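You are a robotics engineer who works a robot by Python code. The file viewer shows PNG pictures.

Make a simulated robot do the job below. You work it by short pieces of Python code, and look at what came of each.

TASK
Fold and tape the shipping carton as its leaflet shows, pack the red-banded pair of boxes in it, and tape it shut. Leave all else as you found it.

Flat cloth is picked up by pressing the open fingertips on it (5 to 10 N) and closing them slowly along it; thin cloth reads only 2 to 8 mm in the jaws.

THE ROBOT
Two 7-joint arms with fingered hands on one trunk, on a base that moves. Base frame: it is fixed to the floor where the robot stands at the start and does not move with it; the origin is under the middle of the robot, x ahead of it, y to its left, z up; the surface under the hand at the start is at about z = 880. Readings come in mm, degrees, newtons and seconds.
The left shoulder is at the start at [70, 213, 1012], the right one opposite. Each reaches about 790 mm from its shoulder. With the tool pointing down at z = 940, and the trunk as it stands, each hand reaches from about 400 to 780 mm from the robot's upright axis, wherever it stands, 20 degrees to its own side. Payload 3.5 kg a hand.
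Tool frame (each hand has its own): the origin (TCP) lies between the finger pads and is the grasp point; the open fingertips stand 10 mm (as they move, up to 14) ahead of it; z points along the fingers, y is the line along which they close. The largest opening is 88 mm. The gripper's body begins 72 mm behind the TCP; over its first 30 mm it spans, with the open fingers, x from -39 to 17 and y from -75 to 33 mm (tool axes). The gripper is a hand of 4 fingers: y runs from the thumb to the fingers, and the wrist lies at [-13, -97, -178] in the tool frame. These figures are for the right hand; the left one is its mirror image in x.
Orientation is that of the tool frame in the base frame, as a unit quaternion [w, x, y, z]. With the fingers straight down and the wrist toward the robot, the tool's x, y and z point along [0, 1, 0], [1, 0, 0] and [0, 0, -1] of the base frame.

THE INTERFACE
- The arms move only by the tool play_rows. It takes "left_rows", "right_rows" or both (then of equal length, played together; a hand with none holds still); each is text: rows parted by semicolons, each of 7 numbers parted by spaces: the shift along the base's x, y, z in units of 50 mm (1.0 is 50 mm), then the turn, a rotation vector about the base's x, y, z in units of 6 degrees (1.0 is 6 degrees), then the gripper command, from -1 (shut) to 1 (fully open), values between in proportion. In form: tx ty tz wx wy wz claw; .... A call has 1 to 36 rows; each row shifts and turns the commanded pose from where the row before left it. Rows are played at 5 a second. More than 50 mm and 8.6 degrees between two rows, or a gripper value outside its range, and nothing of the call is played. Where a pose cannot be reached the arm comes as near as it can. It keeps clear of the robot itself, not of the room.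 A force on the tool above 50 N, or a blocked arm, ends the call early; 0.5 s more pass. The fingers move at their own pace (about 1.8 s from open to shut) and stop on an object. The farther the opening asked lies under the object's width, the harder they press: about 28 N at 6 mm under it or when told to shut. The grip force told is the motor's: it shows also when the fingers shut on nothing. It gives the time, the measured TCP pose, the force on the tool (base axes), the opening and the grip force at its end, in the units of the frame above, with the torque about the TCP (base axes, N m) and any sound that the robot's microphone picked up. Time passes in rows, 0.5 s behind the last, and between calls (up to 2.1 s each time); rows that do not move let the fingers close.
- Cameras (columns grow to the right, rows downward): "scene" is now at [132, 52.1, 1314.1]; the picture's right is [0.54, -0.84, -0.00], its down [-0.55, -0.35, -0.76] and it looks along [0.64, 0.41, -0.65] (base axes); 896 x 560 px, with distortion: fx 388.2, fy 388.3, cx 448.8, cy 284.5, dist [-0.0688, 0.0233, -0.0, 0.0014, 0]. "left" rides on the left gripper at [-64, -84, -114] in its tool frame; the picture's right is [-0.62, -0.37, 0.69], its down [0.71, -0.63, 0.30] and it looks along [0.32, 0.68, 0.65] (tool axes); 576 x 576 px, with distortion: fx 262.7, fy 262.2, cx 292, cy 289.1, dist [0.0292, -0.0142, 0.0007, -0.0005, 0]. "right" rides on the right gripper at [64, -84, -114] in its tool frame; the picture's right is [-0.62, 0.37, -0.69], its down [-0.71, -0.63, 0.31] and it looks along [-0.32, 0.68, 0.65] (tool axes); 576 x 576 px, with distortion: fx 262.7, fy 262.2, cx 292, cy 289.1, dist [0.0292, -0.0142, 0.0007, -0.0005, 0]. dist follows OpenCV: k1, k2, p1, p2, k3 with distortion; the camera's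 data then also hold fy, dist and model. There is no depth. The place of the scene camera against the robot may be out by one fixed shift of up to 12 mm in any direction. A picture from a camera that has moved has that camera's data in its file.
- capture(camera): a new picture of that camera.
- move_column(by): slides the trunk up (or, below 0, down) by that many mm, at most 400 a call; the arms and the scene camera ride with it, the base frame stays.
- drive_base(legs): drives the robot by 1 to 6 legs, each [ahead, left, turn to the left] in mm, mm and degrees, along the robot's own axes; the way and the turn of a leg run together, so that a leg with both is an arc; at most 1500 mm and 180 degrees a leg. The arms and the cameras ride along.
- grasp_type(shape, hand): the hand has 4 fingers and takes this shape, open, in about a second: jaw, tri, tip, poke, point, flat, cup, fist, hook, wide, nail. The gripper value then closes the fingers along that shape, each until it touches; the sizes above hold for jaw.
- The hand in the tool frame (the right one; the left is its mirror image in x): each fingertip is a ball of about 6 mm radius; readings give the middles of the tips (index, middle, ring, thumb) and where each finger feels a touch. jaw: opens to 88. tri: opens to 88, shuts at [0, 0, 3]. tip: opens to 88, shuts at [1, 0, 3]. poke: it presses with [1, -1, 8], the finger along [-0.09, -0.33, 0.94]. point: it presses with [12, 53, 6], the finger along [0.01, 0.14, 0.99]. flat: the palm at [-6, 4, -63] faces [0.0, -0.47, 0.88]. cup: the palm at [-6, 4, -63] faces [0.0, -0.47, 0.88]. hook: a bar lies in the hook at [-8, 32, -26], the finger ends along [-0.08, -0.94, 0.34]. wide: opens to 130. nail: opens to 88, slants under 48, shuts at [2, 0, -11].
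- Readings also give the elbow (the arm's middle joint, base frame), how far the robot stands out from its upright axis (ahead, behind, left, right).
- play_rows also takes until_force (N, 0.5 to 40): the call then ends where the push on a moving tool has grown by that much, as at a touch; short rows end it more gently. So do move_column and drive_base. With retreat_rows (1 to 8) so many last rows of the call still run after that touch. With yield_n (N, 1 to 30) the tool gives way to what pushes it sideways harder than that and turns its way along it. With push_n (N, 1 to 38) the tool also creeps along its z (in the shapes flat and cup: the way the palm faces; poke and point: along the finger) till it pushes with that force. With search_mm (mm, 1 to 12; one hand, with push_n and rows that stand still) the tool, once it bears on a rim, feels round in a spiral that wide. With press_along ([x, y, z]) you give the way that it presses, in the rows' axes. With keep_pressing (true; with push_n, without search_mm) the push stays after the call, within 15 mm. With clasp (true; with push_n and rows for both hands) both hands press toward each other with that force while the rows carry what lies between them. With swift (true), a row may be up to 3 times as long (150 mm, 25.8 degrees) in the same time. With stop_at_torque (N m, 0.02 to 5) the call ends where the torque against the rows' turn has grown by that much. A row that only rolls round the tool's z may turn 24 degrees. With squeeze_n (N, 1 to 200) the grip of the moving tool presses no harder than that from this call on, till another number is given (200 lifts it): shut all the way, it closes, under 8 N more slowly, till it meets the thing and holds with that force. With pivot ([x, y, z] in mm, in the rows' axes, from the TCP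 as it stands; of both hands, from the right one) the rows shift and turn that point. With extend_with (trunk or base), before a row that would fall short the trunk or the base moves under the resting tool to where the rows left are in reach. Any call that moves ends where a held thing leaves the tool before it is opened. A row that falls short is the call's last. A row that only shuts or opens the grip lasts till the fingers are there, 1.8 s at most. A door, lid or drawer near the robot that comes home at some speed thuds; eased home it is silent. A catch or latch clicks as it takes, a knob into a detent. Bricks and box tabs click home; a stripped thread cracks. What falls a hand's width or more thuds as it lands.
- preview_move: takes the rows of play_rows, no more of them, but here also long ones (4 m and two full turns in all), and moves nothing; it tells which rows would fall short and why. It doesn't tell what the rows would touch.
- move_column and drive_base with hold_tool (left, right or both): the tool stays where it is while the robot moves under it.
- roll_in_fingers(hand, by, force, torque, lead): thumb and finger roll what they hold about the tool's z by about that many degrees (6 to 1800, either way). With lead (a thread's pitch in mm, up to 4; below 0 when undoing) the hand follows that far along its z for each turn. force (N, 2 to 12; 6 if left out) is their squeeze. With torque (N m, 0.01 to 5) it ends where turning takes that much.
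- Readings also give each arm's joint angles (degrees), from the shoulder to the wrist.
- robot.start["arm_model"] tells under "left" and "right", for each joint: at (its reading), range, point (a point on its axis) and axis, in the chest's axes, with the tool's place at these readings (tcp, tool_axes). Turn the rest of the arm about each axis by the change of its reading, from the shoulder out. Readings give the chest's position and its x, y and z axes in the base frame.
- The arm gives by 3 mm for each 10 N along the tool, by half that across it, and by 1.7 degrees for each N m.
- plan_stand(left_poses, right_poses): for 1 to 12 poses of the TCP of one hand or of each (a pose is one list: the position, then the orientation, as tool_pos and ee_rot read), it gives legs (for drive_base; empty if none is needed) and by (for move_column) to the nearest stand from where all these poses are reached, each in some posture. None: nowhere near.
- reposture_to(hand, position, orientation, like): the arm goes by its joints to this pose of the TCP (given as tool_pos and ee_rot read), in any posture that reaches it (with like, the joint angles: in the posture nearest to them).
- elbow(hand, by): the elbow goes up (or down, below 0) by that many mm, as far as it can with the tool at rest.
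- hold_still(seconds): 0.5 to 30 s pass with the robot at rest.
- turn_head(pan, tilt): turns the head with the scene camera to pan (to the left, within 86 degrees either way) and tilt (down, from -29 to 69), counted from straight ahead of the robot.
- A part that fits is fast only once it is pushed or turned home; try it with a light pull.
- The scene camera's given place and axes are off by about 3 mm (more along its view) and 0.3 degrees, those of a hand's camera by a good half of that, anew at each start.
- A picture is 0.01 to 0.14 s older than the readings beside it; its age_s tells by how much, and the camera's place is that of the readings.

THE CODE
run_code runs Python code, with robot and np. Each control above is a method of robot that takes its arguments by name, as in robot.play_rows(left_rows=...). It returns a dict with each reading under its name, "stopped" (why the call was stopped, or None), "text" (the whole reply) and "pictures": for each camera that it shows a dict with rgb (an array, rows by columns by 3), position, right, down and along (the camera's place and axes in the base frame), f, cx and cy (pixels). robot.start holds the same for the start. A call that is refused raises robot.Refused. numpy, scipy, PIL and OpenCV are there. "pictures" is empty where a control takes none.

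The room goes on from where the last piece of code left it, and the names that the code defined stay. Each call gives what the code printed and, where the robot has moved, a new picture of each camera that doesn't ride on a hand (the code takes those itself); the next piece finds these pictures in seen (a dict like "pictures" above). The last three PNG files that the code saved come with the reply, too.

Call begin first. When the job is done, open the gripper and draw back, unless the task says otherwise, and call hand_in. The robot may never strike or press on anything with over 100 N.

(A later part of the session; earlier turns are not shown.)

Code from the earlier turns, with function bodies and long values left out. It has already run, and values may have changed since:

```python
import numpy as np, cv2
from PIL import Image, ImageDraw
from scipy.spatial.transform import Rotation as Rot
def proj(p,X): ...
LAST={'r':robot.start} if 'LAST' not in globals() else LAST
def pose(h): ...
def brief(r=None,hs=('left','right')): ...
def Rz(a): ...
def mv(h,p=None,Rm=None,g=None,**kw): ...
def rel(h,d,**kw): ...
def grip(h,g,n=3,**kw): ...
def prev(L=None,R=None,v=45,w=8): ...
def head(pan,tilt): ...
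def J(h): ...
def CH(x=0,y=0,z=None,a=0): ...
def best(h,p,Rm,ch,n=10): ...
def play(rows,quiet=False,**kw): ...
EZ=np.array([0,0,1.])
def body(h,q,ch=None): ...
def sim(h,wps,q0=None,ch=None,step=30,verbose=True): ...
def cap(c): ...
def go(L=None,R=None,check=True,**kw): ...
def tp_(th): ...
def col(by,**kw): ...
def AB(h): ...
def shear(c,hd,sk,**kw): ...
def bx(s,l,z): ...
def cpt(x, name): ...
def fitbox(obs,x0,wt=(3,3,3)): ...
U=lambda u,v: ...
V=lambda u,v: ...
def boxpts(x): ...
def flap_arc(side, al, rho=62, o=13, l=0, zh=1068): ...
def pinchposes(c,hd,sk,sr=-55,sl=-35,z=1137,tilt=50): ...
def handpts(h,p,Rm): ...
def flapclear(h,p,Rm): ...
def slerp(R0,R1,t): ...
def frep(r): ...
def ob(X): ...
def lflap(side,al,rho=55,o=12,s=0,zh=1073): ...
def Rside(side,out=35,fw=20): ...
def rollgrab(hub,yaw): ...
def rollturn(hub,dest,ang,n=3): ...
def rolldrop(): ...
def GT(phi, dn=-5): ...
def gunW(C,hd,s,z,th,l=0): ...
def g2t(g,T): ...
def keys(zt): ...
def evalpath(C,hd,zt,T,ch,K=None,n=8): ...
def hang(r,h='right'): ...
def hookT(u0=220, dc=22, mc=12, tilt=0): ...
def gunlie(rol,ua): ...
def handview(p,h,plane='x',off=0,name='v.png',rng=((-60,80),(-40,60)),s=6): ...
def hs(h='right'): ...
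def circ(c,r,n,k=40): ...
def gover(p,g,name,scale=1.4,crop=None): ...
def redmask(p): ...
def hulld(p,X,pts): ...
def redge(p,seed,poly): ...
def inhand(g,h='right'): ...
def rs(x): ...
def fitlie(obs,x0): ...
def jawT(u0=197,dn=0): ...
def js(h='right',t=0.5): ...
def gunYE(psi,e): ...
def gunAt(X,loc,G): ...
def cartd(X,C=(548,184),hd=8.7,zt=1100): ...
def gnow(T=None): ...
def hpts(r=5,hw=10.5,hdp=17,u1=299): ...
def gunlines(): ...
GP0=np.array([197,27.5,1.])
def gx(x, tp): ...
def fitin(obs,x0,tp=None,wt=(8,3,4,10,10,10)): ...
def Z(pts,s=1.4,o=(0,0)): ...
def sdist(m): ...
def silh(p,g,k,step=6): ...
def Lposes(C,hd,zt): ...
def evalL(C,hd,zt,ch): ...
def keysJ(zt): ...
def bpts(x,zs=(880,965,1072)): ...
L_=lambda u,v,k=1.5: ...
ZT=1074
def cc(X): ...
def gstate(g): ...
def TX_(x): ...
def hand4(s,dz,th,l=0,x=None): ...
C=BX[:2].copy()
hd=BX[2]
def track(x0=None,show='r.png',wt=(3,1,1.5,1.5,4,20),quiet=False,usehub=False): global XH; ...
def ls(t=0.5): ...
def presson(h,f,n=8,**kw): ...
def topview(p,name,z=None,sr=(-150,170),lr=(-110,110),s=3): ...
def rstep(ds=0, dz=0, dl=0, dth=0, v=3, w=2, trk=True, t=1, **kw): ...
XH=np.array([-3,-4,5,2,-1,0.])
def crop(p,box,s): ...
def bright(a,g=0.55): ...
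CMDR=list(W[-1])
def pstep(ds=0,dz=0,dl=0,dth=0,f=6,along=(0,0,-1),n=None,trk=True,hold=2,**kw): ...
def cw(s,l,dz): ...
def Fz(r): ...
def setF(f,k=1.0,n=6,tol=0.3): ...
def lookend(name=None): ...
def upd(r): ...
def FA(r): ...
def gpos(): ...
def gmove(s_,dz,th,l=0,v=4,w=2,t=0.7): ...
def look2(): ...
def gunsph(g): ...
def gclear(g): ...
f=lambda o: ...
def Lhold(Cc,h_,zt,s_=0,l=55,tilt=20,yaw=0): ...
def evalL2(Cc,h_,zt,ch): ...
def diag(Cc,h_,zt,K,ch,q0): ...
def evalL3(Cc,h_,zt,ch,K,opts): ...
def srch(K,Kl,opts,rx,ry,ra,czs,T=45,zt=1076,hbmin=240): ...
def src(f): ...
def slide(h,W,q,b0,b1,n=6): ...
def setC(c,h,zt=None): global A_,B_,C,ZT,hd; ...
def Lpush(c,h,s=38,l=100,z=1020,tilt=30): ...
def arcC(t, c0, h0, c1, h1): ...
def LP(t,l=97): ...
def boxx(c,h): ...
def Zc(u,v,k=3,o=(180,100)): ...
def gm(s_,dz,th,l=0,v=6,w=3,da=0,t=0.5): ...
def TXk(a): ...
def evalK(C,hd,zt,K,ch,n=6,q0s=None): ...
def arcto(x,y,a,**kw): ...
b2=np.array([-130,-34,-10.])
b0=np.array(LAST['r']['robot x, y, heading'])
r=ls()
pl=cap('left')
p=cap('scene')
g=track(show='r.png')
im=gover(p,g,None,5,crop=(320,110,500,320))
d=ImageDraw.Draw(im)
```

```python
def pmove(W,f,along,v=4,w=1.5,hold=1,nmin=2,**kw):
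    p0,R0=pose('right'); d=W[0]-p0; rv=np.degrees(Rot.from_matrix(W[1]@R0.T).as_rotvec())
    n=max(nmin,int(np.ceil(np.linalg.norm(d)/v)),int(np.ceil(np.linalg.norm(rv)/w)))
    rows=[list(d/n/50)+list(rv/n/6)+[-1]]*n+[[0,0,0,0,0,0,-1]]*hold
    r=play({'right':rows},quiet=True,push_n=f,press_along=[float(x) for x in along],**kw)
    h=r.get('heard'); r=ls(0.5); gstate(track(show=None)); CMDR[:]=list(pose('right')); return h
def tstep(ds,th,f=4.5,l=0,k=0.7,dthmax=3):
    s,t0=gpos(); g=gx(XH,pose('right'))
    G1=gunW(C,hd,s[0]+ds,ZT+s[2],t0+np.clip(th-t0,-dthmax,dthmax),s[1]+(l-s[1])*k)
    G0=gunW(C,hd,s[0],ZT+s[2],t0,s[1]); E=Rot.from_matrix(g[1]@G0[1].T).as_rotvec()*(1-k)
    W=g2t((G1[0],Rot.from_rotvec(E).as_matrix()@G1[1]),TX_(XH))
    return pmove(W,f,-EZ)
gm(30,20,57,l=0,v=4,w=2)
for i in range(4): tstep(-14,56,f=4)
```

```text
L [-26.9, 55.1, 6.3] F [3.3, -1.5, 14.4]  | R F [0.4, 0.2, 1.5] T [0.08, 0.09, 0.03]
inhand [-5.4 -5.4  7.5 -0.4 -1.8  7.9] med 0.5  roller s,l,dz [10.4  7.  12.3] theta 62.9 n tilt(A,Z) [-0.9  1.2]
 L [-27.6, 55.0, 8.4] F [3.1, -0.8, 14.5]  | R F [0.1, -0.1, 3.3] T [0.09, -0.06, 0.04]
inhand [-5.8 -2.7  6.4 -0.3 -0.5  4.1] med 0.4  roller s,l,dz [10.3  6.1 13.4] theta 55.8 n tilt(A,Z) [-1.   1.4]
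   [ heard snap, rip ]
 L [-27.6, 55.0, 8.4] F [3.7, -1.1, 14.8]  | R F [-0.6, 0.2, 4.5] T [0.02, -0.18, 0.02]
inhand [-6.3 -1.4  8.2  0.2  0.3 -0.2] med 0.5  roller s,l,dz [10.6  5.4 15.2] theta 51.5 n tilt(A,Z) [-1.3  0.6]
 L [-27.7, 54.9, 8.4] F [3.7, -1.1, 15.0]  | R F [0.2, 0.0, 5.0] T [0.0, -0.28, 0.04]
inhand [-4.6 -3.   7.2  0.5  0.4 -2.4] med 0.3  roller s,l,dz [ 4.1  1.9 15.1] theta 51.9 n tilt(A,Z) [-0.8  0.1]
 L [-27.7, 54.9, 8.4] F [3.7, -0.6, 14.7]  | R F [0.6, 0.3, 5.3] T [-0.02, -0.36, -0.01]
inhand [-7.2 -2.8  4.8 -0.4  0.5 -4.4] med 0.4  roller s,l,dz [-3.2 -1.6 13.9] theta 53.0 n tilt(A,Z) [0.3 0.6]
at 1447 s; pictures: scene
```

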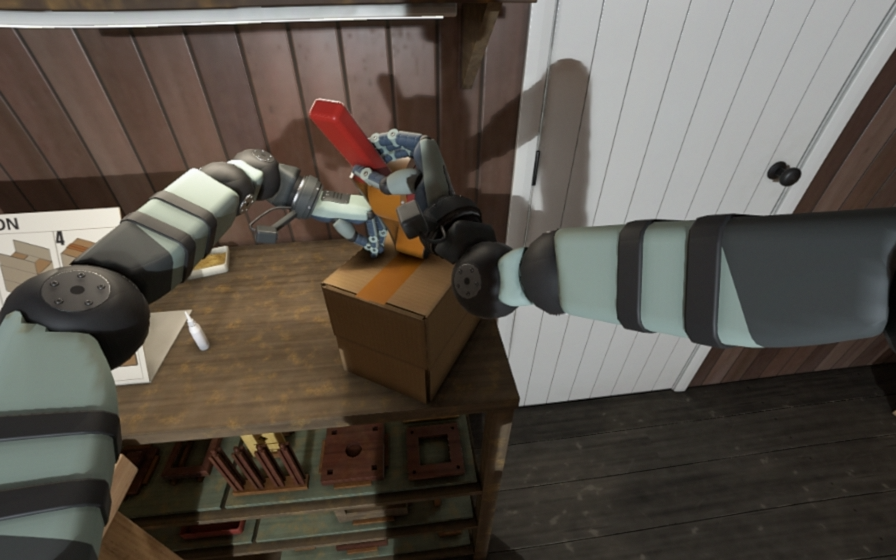

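```python
for i in range(7):
    tstep(-16,56,f=4.3)
    if gpos()[0][0]<-95: break
brief()
```

```text
[ heard rip ]
 L [-27.7, 54.9, 8.4] F [3.5, -0.2, 14.7]  | R F [-0.0, -0.0, 6.8] T [-0.04, -0.47, 0.0]
inhand [-5.8 -4.   7.1 -0.6  0.1 -6.5] med 0.3  roller s,l,dz [-13.8  -0.9  14.7] theta 53.8 n tilt(A,Z) [ 0.7 -0. ]
   [ heard rip ]
 L [-27.7, 54.9, 8.4] F [3.5, -0.7, 14.8]  | R F [0.7, 0.2, 6.6] T [-0.05, -0.45, 0.01]
inhand [-5.5 -3.6  5.2 -0.6  0.1 -7.3] med 0.4  roller s,l,dz [-26.4  -2.   15. ] theta 55.0 n tilt(A,Z) [ 0.3 -0.3]
 L [-27.7, 54.9, 8.4] F [3.4, -0.5, 14.8]  | R F [0.3, 0.3, 6.4] T [-0.04, -0.47, 0.0]
inhand [-9.1 -3.   5.5 -0.4 -0.3 -6.8] med 0.4  roller s,l,dz [-44.9  -2.7  14. ] theta 56.8 n tilt(A,Z) [ 0.1 -0.6]
   [ heard rip ]
 L [-27.7, 54.9, 8.4] F [3.5, -0.7, 14.6]  | R F [1.1, -0.5, 6.4] T [-0.02, -0.5, -0.02]
inhand [-5.7 -4.1  5.7 -0.5 -0.6 -6.9] med 0.3  roller s,l,dz [-62.   -0.8  14.4] theta 56.1 n tilt(A,Z) [ 0.3 -0.1]
   [ heard rip ]
 L [-27.9, 54.9, 8.4] F [3.2, -0.6, 14.8]  | R F [0.3, -0.2, 6.5] T [-0.05, -0.43, 0.0]
inhand [-6.8 -4.4  6.9  0.4 -0.7 -5.6] med 0.4  roller s,l,dz [-81.1   0.1  13.9] theta 57.1 n tilt(A,Z) [-0.8 -0.8]
   [ heard rip ]
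 L [-27.9, 54.9, 8.4] F [3.3, -0.4, 14.8]  | R F [0.4, 0.5, 7.5] T [-0.03, -0.45, -0.03]
inhand [-5.4 -4.5  5.7  1.  -1.  -4.7] med 0.4  roller s,l,dz [-101.3   -2.9   14.3] theta 56.8 n tilt(A,Z) [-0.7 -0.7]
 L pos [ 536.1   58.9 1082.4] y [0.08, -0.93, 0.35] z [0.03, -0.35, -0.94] F [2.9, -1.4, 14.2] T [-0.01, 0.07, 0.01] w 0.0 g 27.7 J [113, 31, 53, 41, 9, -74, -90]
 R pos [ 368.4   74.2 1275. ] y [0.79, -0.4, 0.48] z [0.44, 0.9, 0.01] F [-0.5, -0.2, 3.4] T [-0.23, -0.39, -0.03] w 11.5 g 21.0 J [149, -2, 54, 109, 4, 59, 45]
at 1458 s; pictures: scene
```

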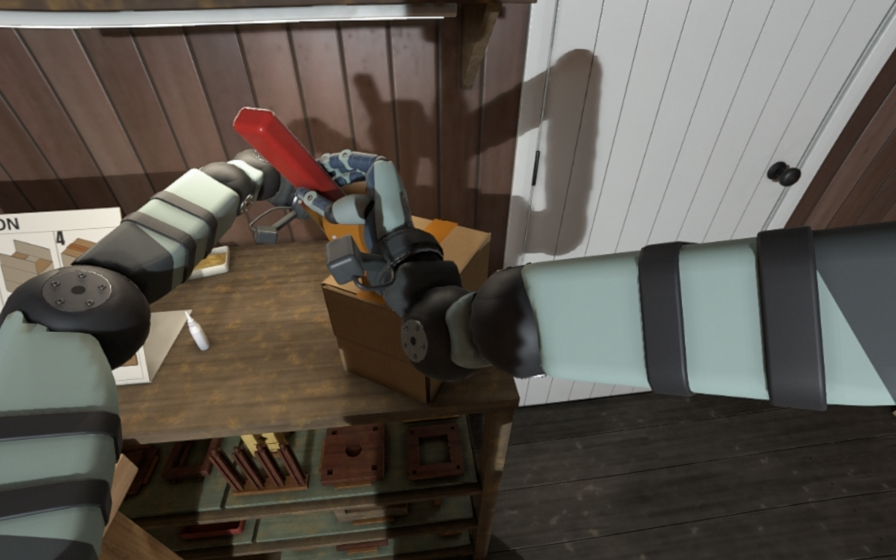

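```python
tstep(-10,55,f=4.3)
brief()
KL=[(-125,22,45,8),(-140,20,25,18),(-152,0,0,20),(-140,-15,-12,20),(-136,-55,-12,20)]
Ws=[g2t(gunW(C,hd,s_,ZT+dz,th),TX_(np.r_[XH[:5],a])) for s_,dz,th,a in KL]
q=J('right')
for w in Ws: q,*_=sim('right',[w],q)
prev(R=Ws)
```

```text
[ heard rip ]
 L [-28.0, 54.9, 8.4] F [3.2, -0.3, 14.8]  | R F [0.2, 0.4, 5.9] T [0.0, -0.39, -0.03]
inhand [-6.4 -4.7  4.6  1.5 -1.5 -4.2] med 0.3  roller s,l,dz [-112.3   -3.5   13.4] theta 55.8 n tilt(A,Z) [-0.2 -1.2]
 L pos [ 536.    58.9 1082.4] y [0.08, -0.93, 0.35] z [0.03, -0.35, -0.94] F [3.5, -0.6, 14.7] T [-0.03, 0.1, 0.02] w 0.0 g 28.3 J [113, 31, 53, 41, 9, -74, -90]
 R pos [ 356.5   83.3 1273.6] y [0.77, -0.4, 0.5] z [0.45, 0.89, 0.02] F [0.1, -0.4, 2.4] T [-0.17, -0.35, -0.03] w 11.4 g 21.0 J [148, -2, 57, 110, 9, 62, 45]
 sim right: err 0 margin 3 q [161, -20, 41, 113, -14, 80, 34] elb [  27. -161. 1375.] {}
 sim right: err 12 margin 2 q [134, -21, 65, 112, 82, 113, 67] elb [ 118. -163. 1301.] {}
 sim right: err 76 margin 2 q [128, -21, 69, 127, 82, 113, 29] elb [ 134. -165. 1281.] {}
 sim right: err 112 margin 2 q [129, -21, 62, 131, 82, 113, 23] elb [ 134. -167. 1282.] {}
 sim right: err 129 margin 2 q [122, -21, 60, 131, 82, 113, 19] elb [ 151. -170. 1256.] {}
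every row is in reach
right fingertips at the last pose, as now bent (base frame): [[221.0, 154.0, 1011.0], [231.0, 148.0, 1019.0], [239.0, 139.0, 1028.0], [239.0, 145.0, 989.0]]
at 1460 s; pictures: scene
```

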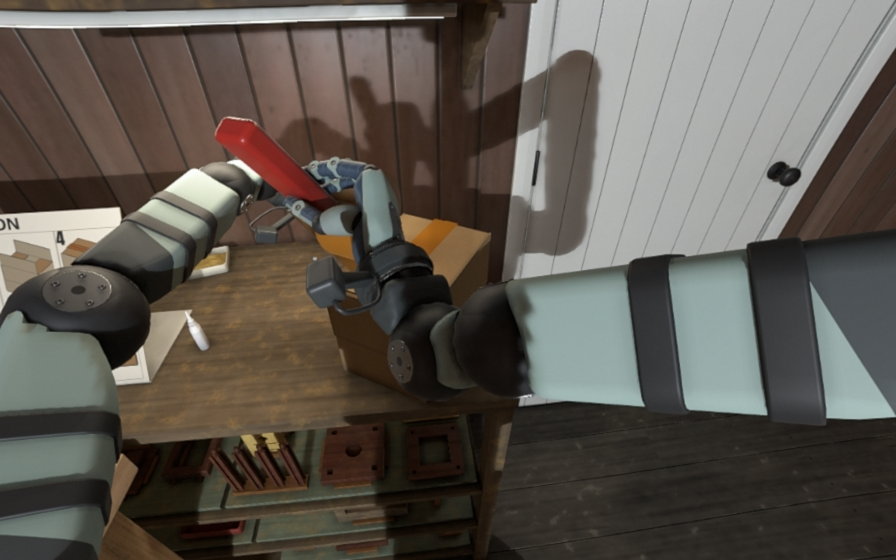

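```python
CMDR[:]=list(pose('right'))
for i in range(4):
    r=rstep(dth=-4,v=3,w=1.5,t=0.5,check=False)
    if Fz(r)<0.7: break
brief()
```

```text
L [-28.0, 55.0, 8.4] F [3.4, -0.4, 14.9]  | R F [0.3, 0.0, 5.5] T [0.01, -0.25, 0.04]
inhand [-4.6 -4.9  5.1  1.9 -2.2  0.7] med 0.4  roller s,l,dz [-115.4   -5.3   13.9] theta 56.7 n tilt(A,Z) [-0.2 -1.7]
 L [-28.0, 55.0, 8.4] F [3.3, -0.3, 14.5]  | R F [0.1, 0.2, 4.5] T [-0.02, -0.13, -0.01]
inhand [-4.2 -3.   5.   1.2 -1.1  3.8] med 0.3  roller s,l,dz [-114.3   -1.2   14.7] theta 55.9 n tilt(A,Z) [-0.1 -0.8]
 L [-27.9, 55.0, 8.4] F [1.2, -1.0, 13.4]  | R F [-0.2, 0.1, 3.4] T [-0.0, 0.05, 0.01]
inhand [-6.  -3.8  4.5  0.9 -1.4  7.3] med 0.4  roller s,l,dz [-109.2   -2.1   14.3] theta 55.8 n tilt(A,Z) [ 0.1 -0.5]
 L [-27.9, 54.9, 8.4] F [1.1, -1.1, 14.2]  | R F [0.3, -0.1, 0.5] T [0.03, 0.21, 0.0]
inhand [-6.3 -5.3  4.3  0.8 -1.8 10.8] med 0.5  roller s,l,dz [-106.3   -4.5   14.4] theta 54.7 n tilt(A,Z) [ 0.5 -1. ]
 L pos [ 536.1   58.9 1082.4] y [0.08, -0.93, 0.35] z [0.03, -0.35, -0.94] F [-0.2, -1.3, 14.0] T [0.0, 0.08, 0.01] w 0.0 g 27.7 J [113, 31, 53, 41, 9, -74, -90]
 R pos [ 357.1   82.4 1273.2] y [0.62, -0.32, 0.72] z [0.45, 0.89, 0.02] F [0.7, 0.7, -3.3] T [0.12, 0.17, 0.0] w 11.4 g 21.3 J [155, -14, 36, 108, -25, 70, 26]
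at 1467 s; pictures: scene
```

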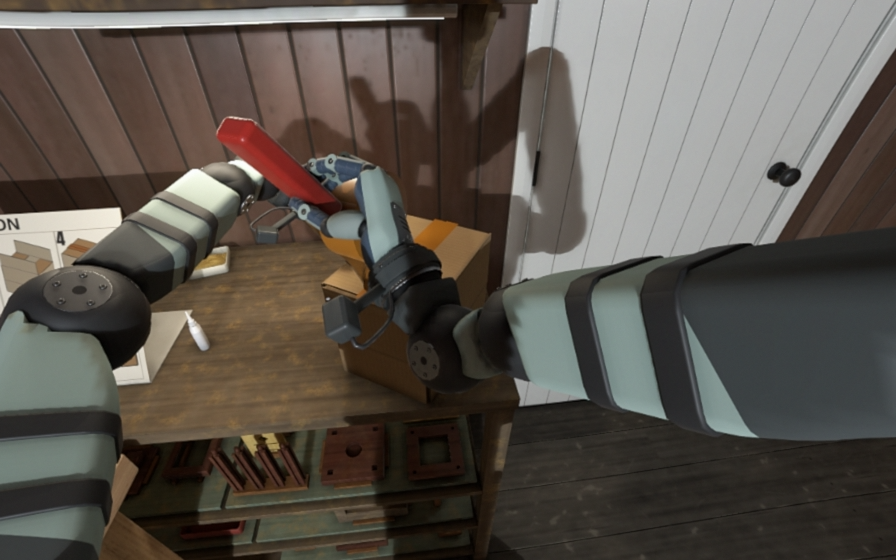

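```python
def gm(s_,dz,th,l=0,v=6,w=3,da=0,t=0.5,a=None,**kw):
    x=np.array(XH,float); x[5]=x[5]+da if a is None else a
    W=hand4(s_,dz,th,l,x); gc=gclear(gx(x,W)); assert min(gc.values())>12,gc
    r=mv('right',*W,v=v,w=w,quiet=True,check=False,**kw); CMDR[:]=list(W); r=ls(t); gstate(track(show=None)); print('   J',np.round(J('right')).astype(int).tolist(),r['right_elbow']); return r
gm(-106,14,40,a=9,v=6,w=2); gm(-106,14,26,a=9,v=6,w=2)
```

```text
L [-27.9, 55.0, 8.4] F [1.3, -0.1, 13.6]  | R F [0.0, 0.1, 1.5] T [-0.04, 0.19, 0.01]
inhand [-7.1 -3.2  3.5  0.6 -1.4  8.3] med 0.5  roller s,l,dz [-102.4   -0.6   17.3] theta 39.3 n tilt(A,Z) [-0.3  0.3]
   J [110, 2, 62, 108, -68, 49, -74] [181.5, -289.8, 1214.0]
 L [-27.9, 54.9, 8.4] F [-0.4, -0.7, 13.9]  | R F [0.0, 0.1, 0.6] T [-0.03, 0.23, -0.01]
inhand [-5.9 -3.7  4.5  0.  -1.3  7.5] med 0.6  roller s,l,dz [-104.4    2.3   17.3] theta 24.6 n tilt(A,Z) [0.2 0.8]
   J [95, 1, 66, 108, -72, 32, -101] [196.0, -286.0, 1146.0]
at 1474 s; pictures: scene
```

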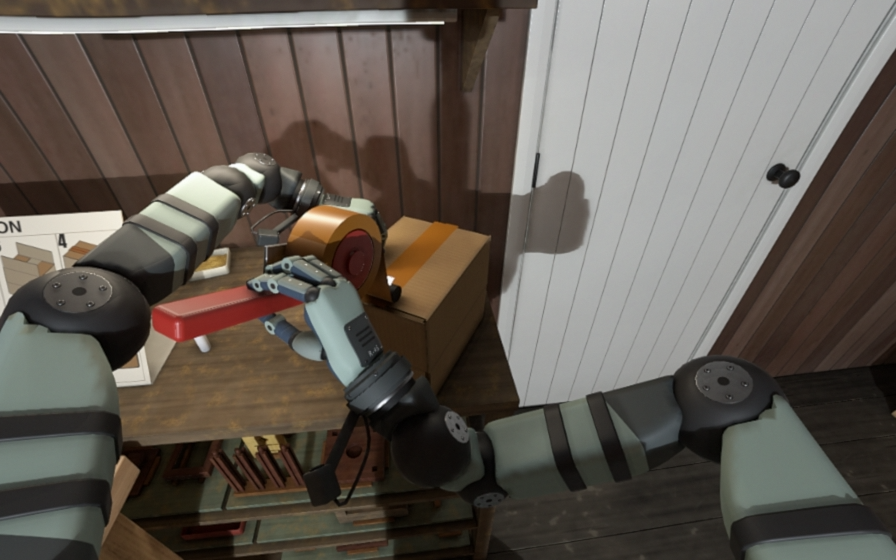

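```python
def gleft(g):
    X,r=body('left',J('left')); G_,rg=gunsph(g); return round((np.linalg.norm(X[:,None]-G_[None],axis=2)-r[:,None]-rg[None]).min())
print([gleft(gunW(C,hd,s_,ZT+dz,th)) for s_,dz,th in ((-104,14,25),(-110,14,10),(-112,14,-2),(-145,0,-10),(-136,-55,-20))],LAST['r']['left_elbow'])
gm(-108,14,12,a=9,v=6,w=2); gm(-112,14,0,a=9,v=6,w=2)
```

```text
[25, -6, 26, 61, 120] [243.4, 252.9, 1215.1]
 L [-27.8, 55.0, 8.4] F [-0.3, -0.3, 14.2]  | R F [-0.1, 0.0, 0.6] T [0.02, 0.21, 0.01]
inhand [-5.2 -4.3  5.1  0.1 -0.9  8. ] med 1.1  roller s,l,dz [-108.1    1.6   17.9] theta 11.0 n tilt(A,Z) [-0.2 -0. ]
   J [86, 2, 64, 107, -69, 18, -116] [191.7, -289.7, 1105.0]
 L [-27.7, 54.9, 8.4] F [-0.3, -0.6, 14.3]  | R F [-0.2, -0.0, 0.8] T [-0.01, 0.23, 0.01]
inhand [-7.  -2.9  3.3  0.6 -0.9  8.4] med 0.8  roller s,l,dz [-110.6   -2.5   16. ] theta -0.8 n tilt(A,Z) [-0.1 -0.5]
   J [85, 1, 57, 104, -71, 8, -124] [191.2, -282.0, 1093.6]
at 1479 s; pictures: scene
```

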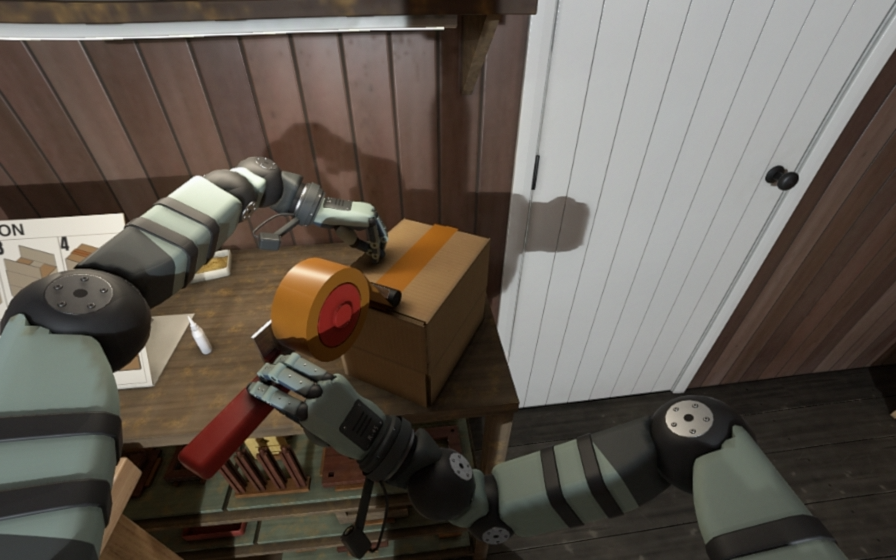

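```python
gm(-128,16,-6,a=9,v=4,w=2); gm(-143,8,-14,a=10,v=4,w=2)
p=cap('scene'); gover(p,gx(XH,pose('right')),'a.png',3,crop=(150,220,500,540))
```

```text
L [-27.8, 55.0, 8.4] F [-0.3, -0.7, 13.9]  | R F [-0.7, 0.2, 1.1] T [-0.02, 0.1, -0.04]
inhand [-7.3 -3.9  4.7  0.  -1.2 10.1] med 0.6  roller s,l,dz [-128.5    0.5   12.6] theta -4.9 n tilt(A,Z) [0.3 0.6]
   J [82, 0, 57, 103, -69, 4, -131] [188.0, -278.3, 1079.3]
 L [-27.7, 54.9, 8.4] F [-0.5, -0.6, 14.2]  | R F [-0.0, -0.3, -0.5] T [-0.05, 0.42, -0.05]
inhand [-5.3 -2.4  5.   0.  -1.2 30.8] med 1.0  roller s,l,dz [-150.    -0.5  -63.3] theta 6.9 n tilt(A,Z) [ 0.1 -0.4]
   J [81, -2, 52, 101, -70, 0, -136] [190.0, -272.6, 1072.1]
at 1485 s; pictures: scene, a.png
```

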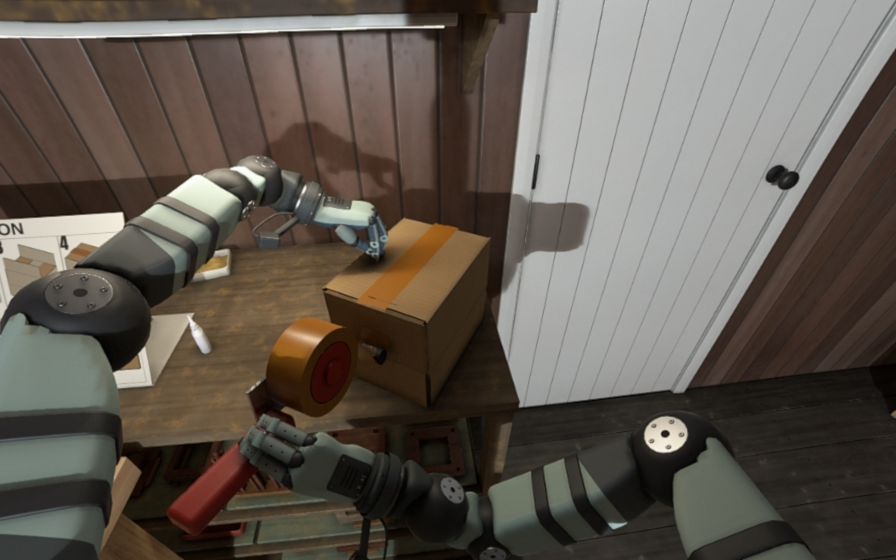

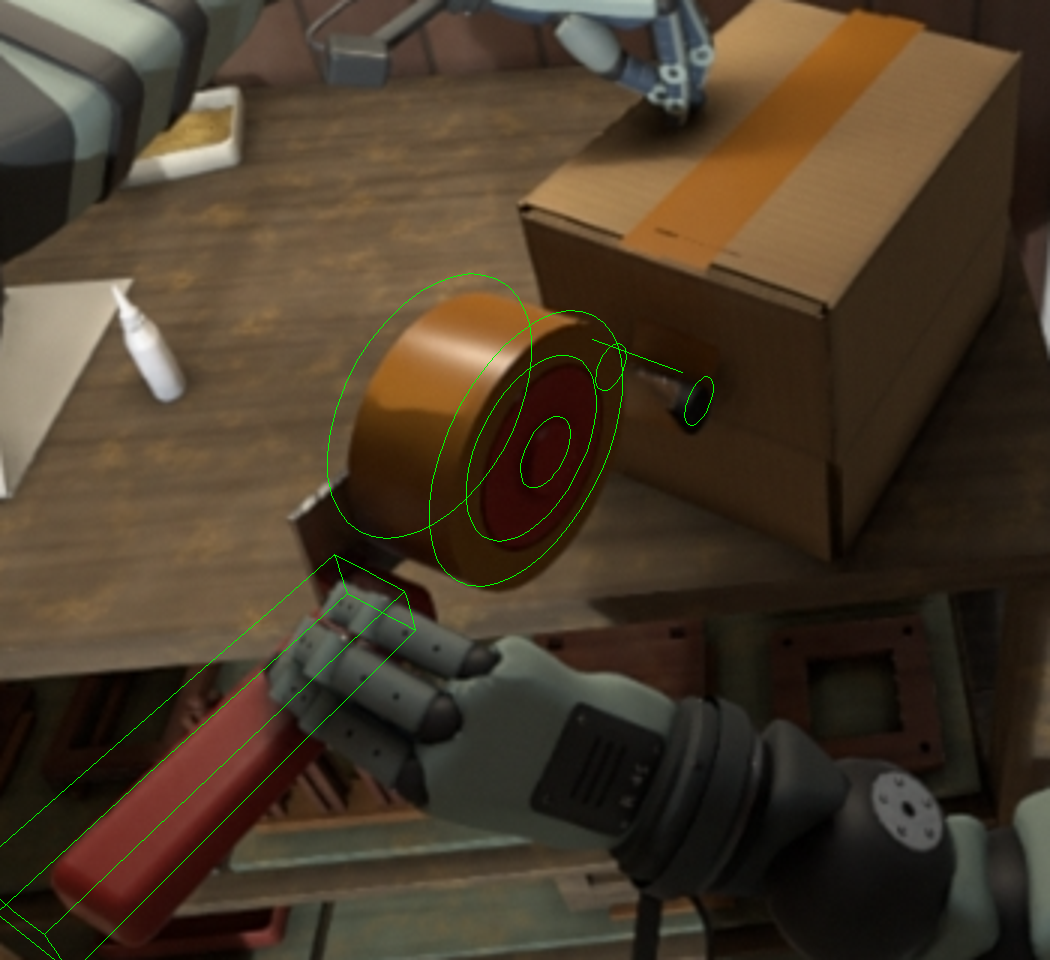

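```python
CMDR[:]=list(pose('right'))
rstep(dth=-8,v=3,w=1,t=0.5,check=False)
rstep(dth=-7,v=3,w=1,t=0.5,check=False); js(); brief(hs=('right',))
```

```text
L [-27.7, 55.0, 8.4] F [-0.3, -0.8, 14.4]  | R F [-0.2, -0.2, 0.1] T [-0.09, 0.32, 0.01]
inhand [-4.3 -3.6  5.3  0.1  1.8 19.7] med 1.3  roller s,l,dz [-146.2   11.4    1.8] theta -12.0 n tilt(A,Z) [-2.8 -1.4]
 L [-27.7, 55.0, 8.4] F [0.2, -1.0, 13.4]  | R F [0.3, 0.4, 0.2] T [-0.05, 0.31, 0.0]
inhand [-7.3 -0.8  6.1 -0.1  7.  15.8] med 0.7  roller s,l,dz [-149.    28.1   43.4] theta -23.4 n tilt(A,Z) [-6.7 -4.5]
 tips [[5, 12, 4], [-9, 11, 3], [-22, 6, -2], [3, -17, 2]] g 20.6 F [0.24, -0.23, -3.83] T [0.15, 0.33, 0.01]
 R pos [ 226.   148.9 1061.3] y [-0.56, 0.29, 0.77] z [0.44, 0.9, -0.02] F [0.0, -0.6, -3.7] T [0.15, 0.33, 0.01] w 12.9 g 20.6 J [89, -1, 50, 101, -66, -3, -143]
at 1490 s; pictures: scene
```

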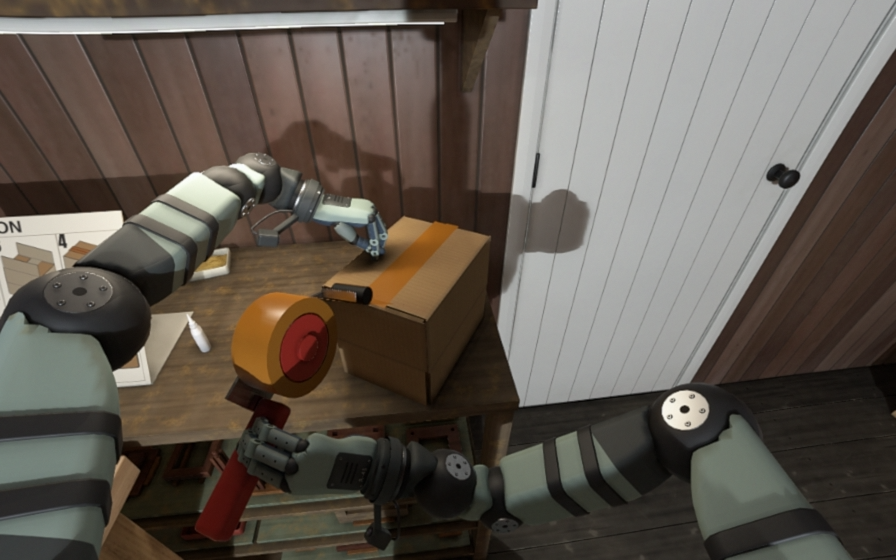

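```python
gm(-146,8,-21,v=4,w=1.5); gm(-141,-8,-20,v=3,w=1.5)
```

```text
[ heard snap ]
 L [-27.7, 55.0, 8.4] F [0.4, -0.5, 13.1]  | R F [-1.1, -0.0, -0.4] T [-0.11, 0.36, -0.03]
inhand [-3.  -5.1  6.7  0.7 13.  33.3] med 1.6  roller s,l,dz [-143.6   19.7  -61.5] theta -2.7 n tilt(A,Z) [-6.  -2.1]
   J [79, -3, 49, 99, -72, -2, -152] [185.8, -268.8, 1058.7]
 L [-27.7, 55.0, 8.4] F [-0.2, -1.1, 12.9]  | R F [0.3, 0.1, 0.2] T [-0.12, 0.23, 0.02]
inhand [-8.2 -3.4  9.3  1.5 23.5 19.7] med 1.0  roller s,l,dz [-158.1   35.4   38.7] theta -33.4 n tilt(A,Z) [-6.3 -8.8]
   J [83, -4, 45, 97, -72, -3, -166] [189.8, -263.4, 1074.3]
at 1496 s; pictures: scene
```

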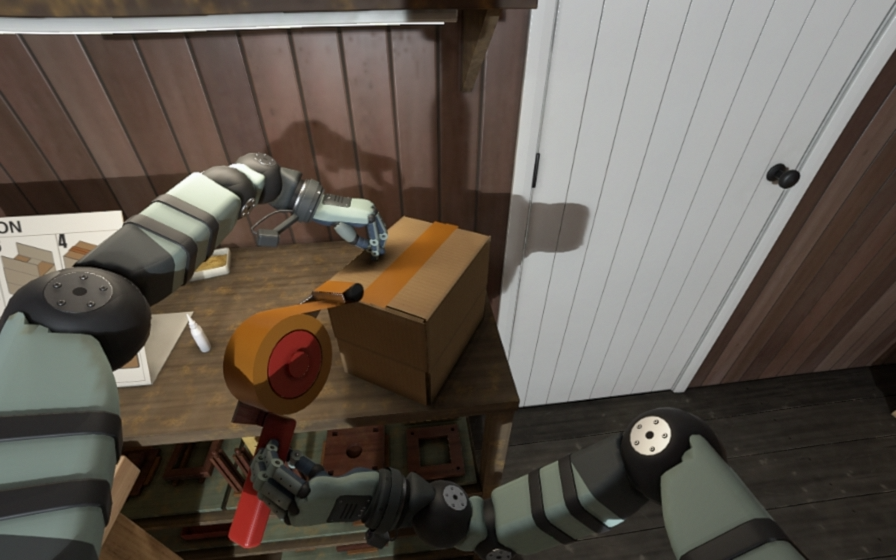

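```python
X0=np.array([-6,-4,6,0,8,18.])
Ws=[hand4(-152,45,-10,-15,X0),hand4(-140,50,15,-30,X0),hand4(-130,55,40,-30,X0),hand4(-125,55,62,-30,np.r_[X0[:5],13])]
for w in Ws: print(gleft(gx(np.r_[X0[:4],23,20],w)),end=' ')
prev(R=Ws)
go(R=Ws,check=False,v=14,w=4,quiet=True); js(); gstate(track(x0=np.array([-6,-4,7,1,22,13.]),show='r.png')); brief(); ls()
```

```text
17 26 59 62 every row is in reach
right fingertips at the last pose, as now bent (base frame): [[357.0, 54.0, 1336.0], [361.0, 49.0, 1324.0], [364.0, 40.0, 1312.0], [338.0, 61.0, 1312.0]]
 tips [[7, 12, 4], [-9, 11, 3], [-22, 8, -3], [-2, -19, 4]] g 21.0 F [-0.39, -0.17, -4.04] T [0.03, 0.22, -0.02]
inhand [-6.  -4.  12.3  0.2 19.6 11.8] med 1.0  roller s,l,dz [-119.7   12.8   57.9] theta 61.2 n tilt(A,Z) [-6.7  9. ]
 L pos [ 536.3   58.9 1082.4] y [0.08, -0.93, 0.35] z [0.03, -0.35, -0.94] F [-0.4, -1.0, 12.4] T [0.02, 0.1, 0.04] w 0.0 g 27.8 J [113, 31, 53, 42, 8, -74, -89]
 R pos [ 350.1   51.6 1323.3] y [0.68, -0.32, 0.65] z [0.52, 0.85, -0.12] F [0.5, 0.1, -3.2] T [0.03, 0.22, -0.02] w 11.5 g 21.0 J [90, 11, 121, 112, 13, 59, -46]
 L [-27.7, 55.0, 8.4] F [0.1, -0.4, 13.4]  | R F [0.2, -0.4, 0.1] T [-0.07, 0.25, 0.01]
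at 1504 s; pictures: scene, r.png
```

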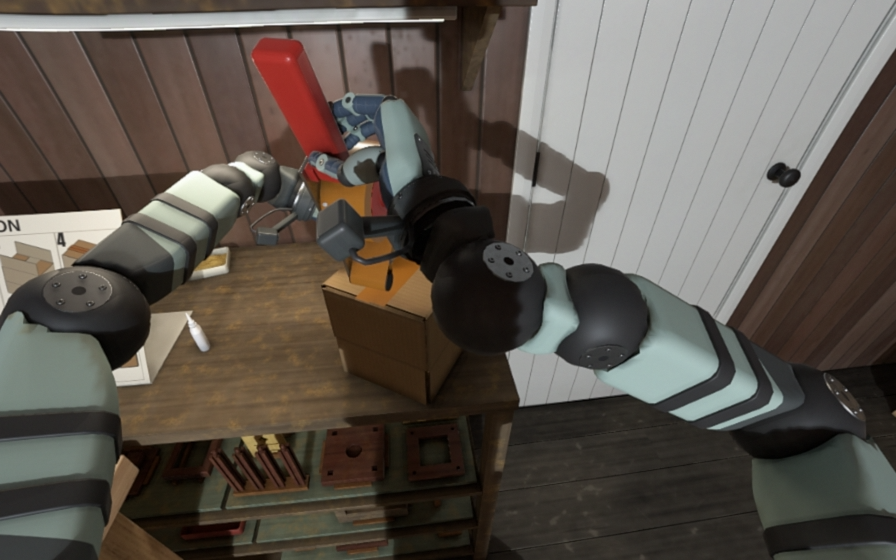

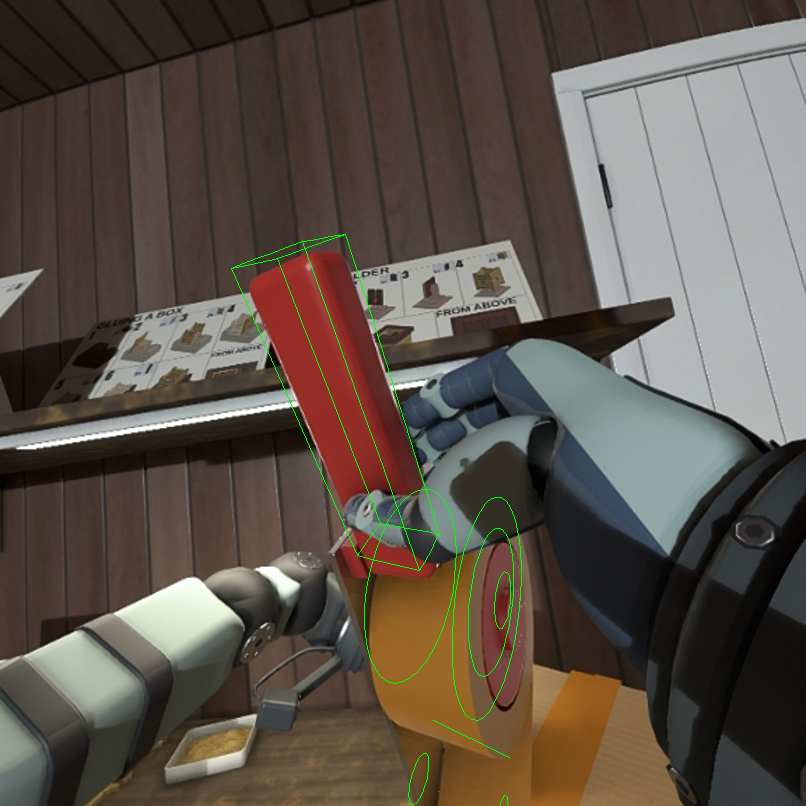

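```python
for i in range(4): g=track(show='r.png',wt=(8,2,4,2,6,20)); gstate(g)
p=cap('scene'); gover(p,g,'a.png',3,crop=(220,20,520,340)); print(GP0)
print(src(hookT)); print(LAST['r'].get('right_touch'))
```

```text
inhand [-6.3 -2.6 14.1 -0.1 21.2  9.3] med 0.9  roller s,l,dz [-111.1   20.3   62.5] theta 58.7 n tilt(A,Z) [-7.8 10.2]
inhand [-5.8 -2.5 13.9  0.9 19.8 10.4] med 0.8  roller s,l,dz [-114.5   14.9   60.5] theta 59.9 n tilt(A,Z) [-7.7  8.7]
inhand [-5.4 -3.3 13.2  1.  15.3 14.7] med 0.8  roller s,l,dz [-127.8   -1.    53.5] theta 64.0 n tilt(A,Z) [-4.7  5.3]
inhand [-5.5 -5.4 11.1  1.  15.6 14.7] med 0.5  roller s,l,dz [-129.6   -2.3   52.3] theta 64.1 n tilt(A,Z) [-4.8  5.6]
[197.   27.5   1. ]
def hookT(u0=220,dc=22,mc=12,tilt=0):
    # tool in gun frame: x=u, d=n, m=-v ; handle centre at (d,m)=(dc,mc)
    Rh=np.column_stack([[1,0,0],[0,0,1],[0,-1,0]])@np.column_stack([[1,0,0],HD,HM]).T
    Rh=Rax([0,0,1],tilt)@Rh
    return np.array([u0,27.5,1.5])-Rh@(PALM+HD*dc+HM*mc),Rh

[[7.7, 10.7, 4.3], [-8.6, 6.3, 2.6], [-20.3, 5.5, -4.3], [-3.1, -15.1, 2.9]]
at 1504 s; pictures: r.png, a.png
```

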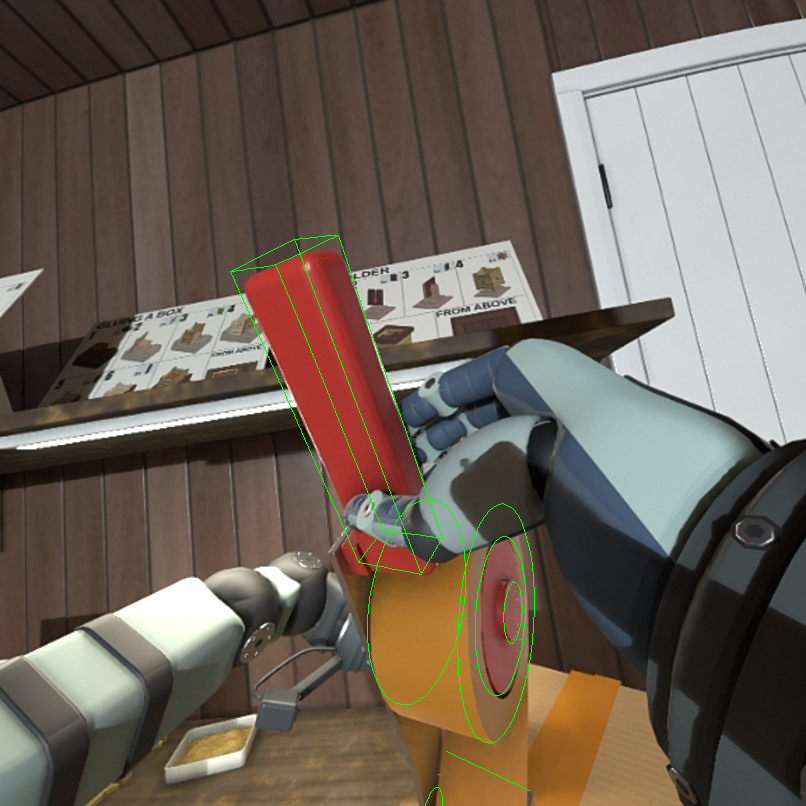

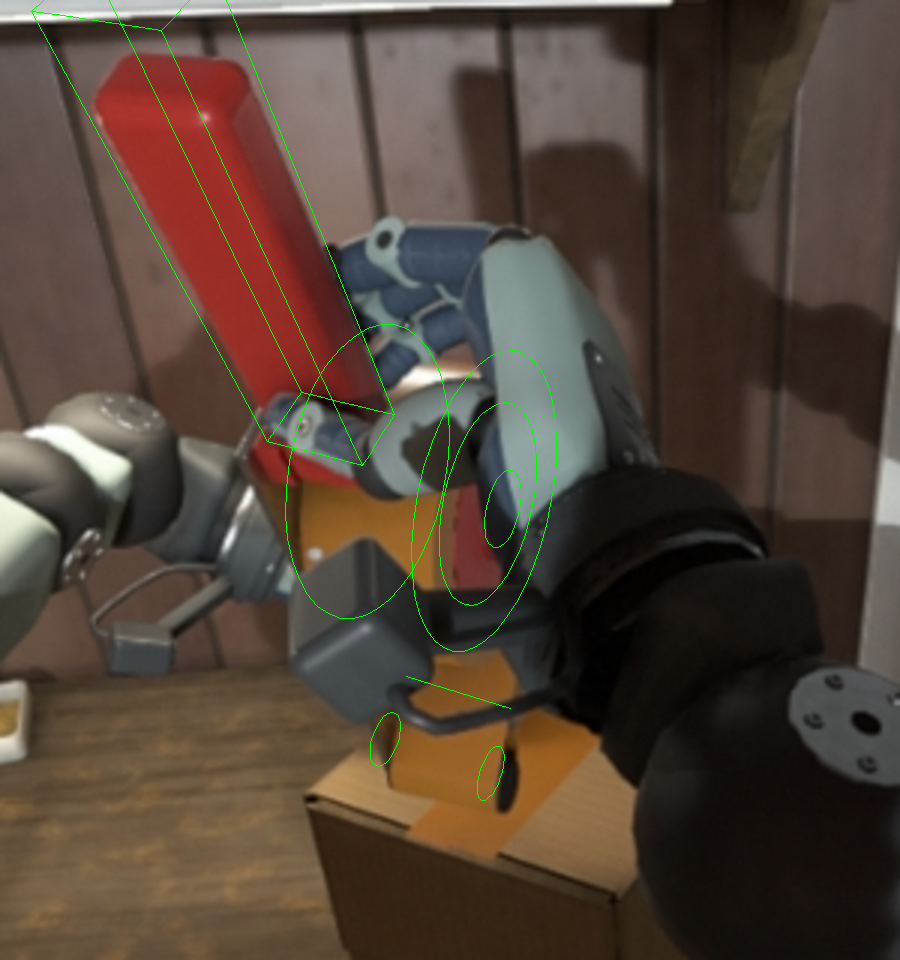

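```python
def LT(u0=266): return np.array([u0,27.5,0.]),np.column_stack([[-1,0,0],[0,1,0],[0,0,-1]]).astype(float)
for base in ((-134,-34,-10),(-134,-34,15),(-110,0,20)):
  for hh in (10,25):
    G=gunW(np.array([440,250.]),hh,0,985,99); ch=CH(base[0],base[1],1125,base[2])
    print(base,hh,'R',best('right',*g2t(G,TX_(XH)),ch),'|',best('right',*g2t(G,jawT(197)),ch),'| L',best('left',*g2t(G,LT()),ch))
print(J('right'),J('left'))
```

```text
(-134, -34, -10) 10 R none | none | L m53 q[116, 77, 87, 73, 31, -36, 3] elb[ 104.  423. 1167.]
(-134, -34, -10) 25 R none | none | L m52 q[118, 84, 88, 89, 32, -14, 8] elb[  70.  440. 1153.]
(-134, -34, 15) 10 R m35 q[103, 12, 88, 58, 15, -3, -4] elb[ 273. -179. 1189.] | m36 q[98, 13, 88, 62, 9, 0, 14] elb[ 278. -183. 1167.] | L m42 q[108, 31, 73, 44, -3, -48, 25] elb[  92.  377. 1202.]
(-134, -34, 15) 25 R m21 q[102, -2, 79, 28, 5, -35, -1] elb[ 257. -114. 1181.] | m25 q[97, 2, 89, 37, 9, -30, 9] elb[ 266. -131. 1160.] | L m56 q[114, 42, 72, 67, 5, -22, 23] elb[  46.  414. 1215.]
(-110, 0, 20) 10 R m53 q[104, 30, 88, 81, 17, 6, -1] elb[ 315. -202. 1191.] | m53 q[99, 30, 88, 84, 10, 9, 16] elb[ 319. -204. 1169.] | L m51 q[108, 28, 78, 54, 2, -40, 22] elb[  88.  419. 1206.]
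(-110, 0, 20) 25 R m47 q[102, 24, 89, 64, 15, -18, -9] elb[ 318. -170. 1182.] | m48 q[97, 25, 90, 68, 10, -16, 11] elb[ 321. -176. 1160.] | L m58 q[106, 38, 89, 73, 16, -14, 16] elb[  54.  452. 1197.]
[ 90.   10.6 120.6 111.9  12.9  58.7 -46.4] [112.8  31.   52.7  41.6   8.2 -73.7 -89.4]
at 1504 s; pictures: none, as the robot has not moved
```

```python
rel('left',[-10,25,70],v=15,quiet=True)
arcto(-112,-5,18,hold_tool='both'); brief()
HH=15; GH=gunW(np.array([440,250.]),HH,0,985,99); aH,bH=AB(HH)
WLh=g2t(GH,LT()); Wwait=(WLh[0]+bH*75-aH*25,WLh[1])
p0,R0=pose('left')
mid=(np.array([470,260,1210.]),slerp(R0,WLh[1],0.5))
sim('left',[mid,Wwait]); prev(L=[mid,Wwait])
WRh=g2t(GH,TX_(XH)); p0,R0=pose('right')
midR=(np.array([370,190,1290.]),slerp(R0,WRh[1],0.6))
sim('right',[midR,WRh]); prev(R=[midR,WRh])
```

```text
base [-131.0, -30.7, -5.5] None
 L pos [ 527.1   85.6 1139.9] y [0.08, -0.93, 0.35] z [0.02, -0.35, -0.94] F [-0.1, 0.0, -0.4] T [0.03, 0.02, 0.02] w 0.0 g 27.9 J [115, 24, 54, 30, 7, -84, -84]
 R pos [ 351.4   54.5 1323.7] y [0.68, -0.32, 0.65] z [0.52, 0.85, -0.12] F [0.7, 0.6, -4.5] T [0.06, 0.21, 0.01] w 11.5 g 20.6 J [89, 15, 124, 116, 19, 62, -44]
 sim left: err 0 margin 32 q [109, 82, 99, 77, 37, -36, -1] elb [  54.  454. 1156.] {}
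every row is in reach
left fingertips at the last pose, as now bent (base frame): [[460.0, 331.0, 1250.0], [457.0, 332.0, 1236.0], [461.0, 332.0, 1221.0], [471.0, 340.0, 1242.0]]
 sim right: err 59 margin 2 q [101, -21, 87, 29, 12, -30, -5] elb [ 195. -143. 1178.] {}
right hand would fall short: row 5, 6, 7, 8, 9 (row 5: the arm would meet the other arm; short by 15.0 mm and 2.0 degrees; no clear posture reaches the last pose from here; it does with the base 100.0 mm ahead and 0.0 to the left; with extend_with the robot looks for a place from which the rows are in reach)
right fingertips at the last pose, as now bent (base frame): [[513.0, 266.0, 1187.0], [512.0, 262.0, 1176.0], [511.0, 254.0, 1163.0], [483.0, 256.0, 1181.0]]
at 1508 s; pictures: scene
```

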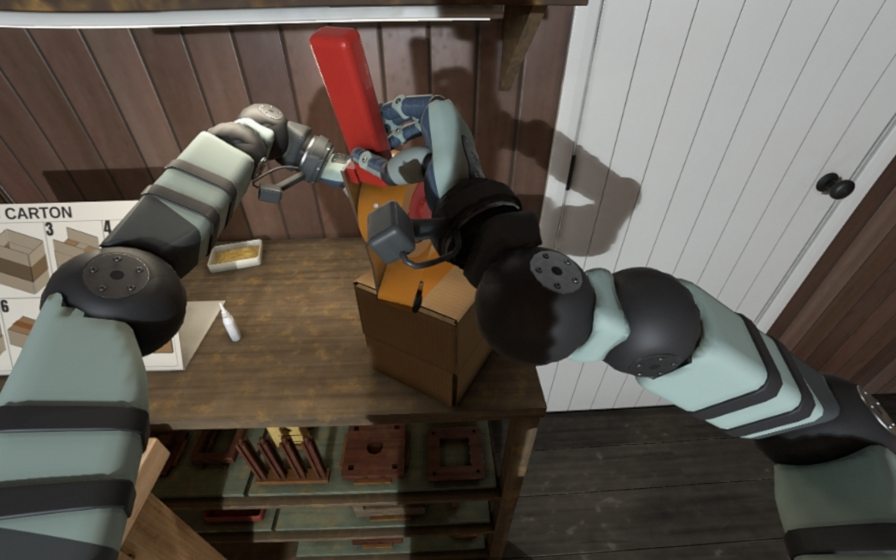

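```python
go(L=[mid,Wwait],v=25,w=6)
arcto(-112,-5,18,hold_tool='both'); brief()
gstate(track(show=None))
WRh=g2t(GH,TX_(XH)); p0,R0=pose('right')
midR=(np.array([400,170,1300.]),slerp(R0,WRh[1],0.6))
sim('right',[midR,WRh]); prev(R=[midR,WRh])
```

```text
> right_touch: [[7.7, 11.6, 3.2], [-8.9, 6.0, 2.9], [-21.4, 2.8, -0.7], [0.1, -13.7, 2.7]]
   > stops so far: 2
 L pos [ 461.1  334.2 1242.8] y [0.95, 0.26, -0.16] z [0.26, -0.97, -0.0] F [0.2, 0.1, -0.3] T [0.02, -0.02, 0.03] w 0.0 g 27.7 J [100, 82, 110, 78, 40, -34, -2]
base [-111.3, -6.9, 18.2] None
 L pos [ 459.1  336.7 1244.9] y [0.95, 0.26, -0.16] z [0.27, -0.96, -0.0] F [-0.1, -0.7, -0.1] T [0.0, 0.0, 0.0] w 0.0 g 28.2 J [99, 46, 106, 68, 31, -32, 1]
 R pos [ 351.3   56.4 1324.3] y [0.68, -0.32, 0.65] z [0.51, 0.85, -0.12] F [-0.8, 0.3, -4.9] T [0.06, 0.16, 0.01] w 11.0 g 21.0 J [133, 44, 101, 140, 86, 56, 48]
inhand [-7.3 -6.  10.8  0.1 14.8 15.5] med 0.9  roller s,l,dz [-132.1    0.2   50.8] theta 64.7 n tilt(A,Z) [-3.7  5.4]
 sim right: err 0 margin 9 q [102, 25, 87, 73, 13, -4, -5] elb [ 315. -193. 1190.] {}
every row is in reach
right fingertips at the last pose, as now bent (base frame): [[511.0, 267.0, 1192.0], [511.0, 262.0, 1177.0], [511.0, 254.0, 1164.0], [483.0, 256.0, 1183.0]]
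at 1518 s; pictures: scene
```

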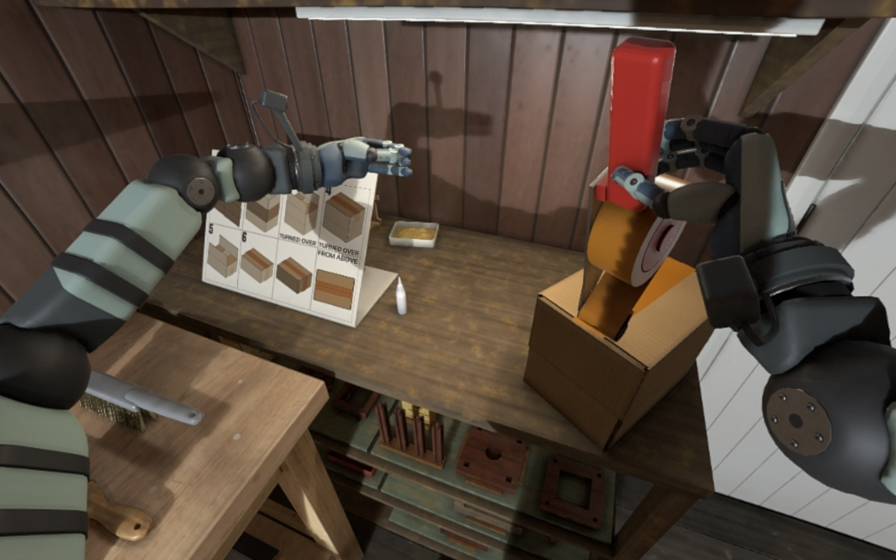

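```python
G1=gunW(np.array([400,195.]),-5,0,1105,80); G2=gunW(np.array([425,235.]),10,0,1030,94)
Ws=[g2t(g,TX_(XH)) for g in (G1,G2,GH)]
go(R=Ws,v=10,w=2.5,check=False)
head(0,35)
g=track(show='r.png'); print(g[0],np.round(g[1].T,2),np.round(GH[1].T,2)); js()
grip('left',0.35,n=6,quiet=True)
p=cap('scene'); gover(p,g,'a.png',3,crop=(330,100,630,440))
```

```text
> right_touch: [[6.2, 9.9, 3.6], [-7.9, 6.6, 3.2], [-21.5, 1.8, -1.8], [-1.5, -15.6, 3.2]]
   > stops so far: 2
 R pos [ 500.8  258.1 1184.7] y [0.95, 0.29, 0.11] z [-0.25, 0.93, -0.25] F [-0.6, 0.6, -3.2] T [-0.03, 0.0, 0.02] w 10.9 g 20.8 J [100, 26, 93, 75, 17, -2, -8]
inhand [-8.7 -5.9 12.  -0.5 18.1 12.3] med 1.0 [445.7 264.2 980. ] [[ 0.1 -0.   1. ]
 [ 1.   0.3 -0.1]
 [-0.2  1.   0.1]] [[ 0.1  0.   1. ]
 [ 0.9  0.3 -0.2]
 [-0.3  1.   0. ]]
 tips [[5, 13, 4], [-10, 10, 3], [-24, 8, -2], [0, -18, 3]] g 20.8 F [0.12, -0.19, -4.31] T [-0.02, -0.03, -0.02]
at 1532 s; pictures: scene, r.png, a.png
```

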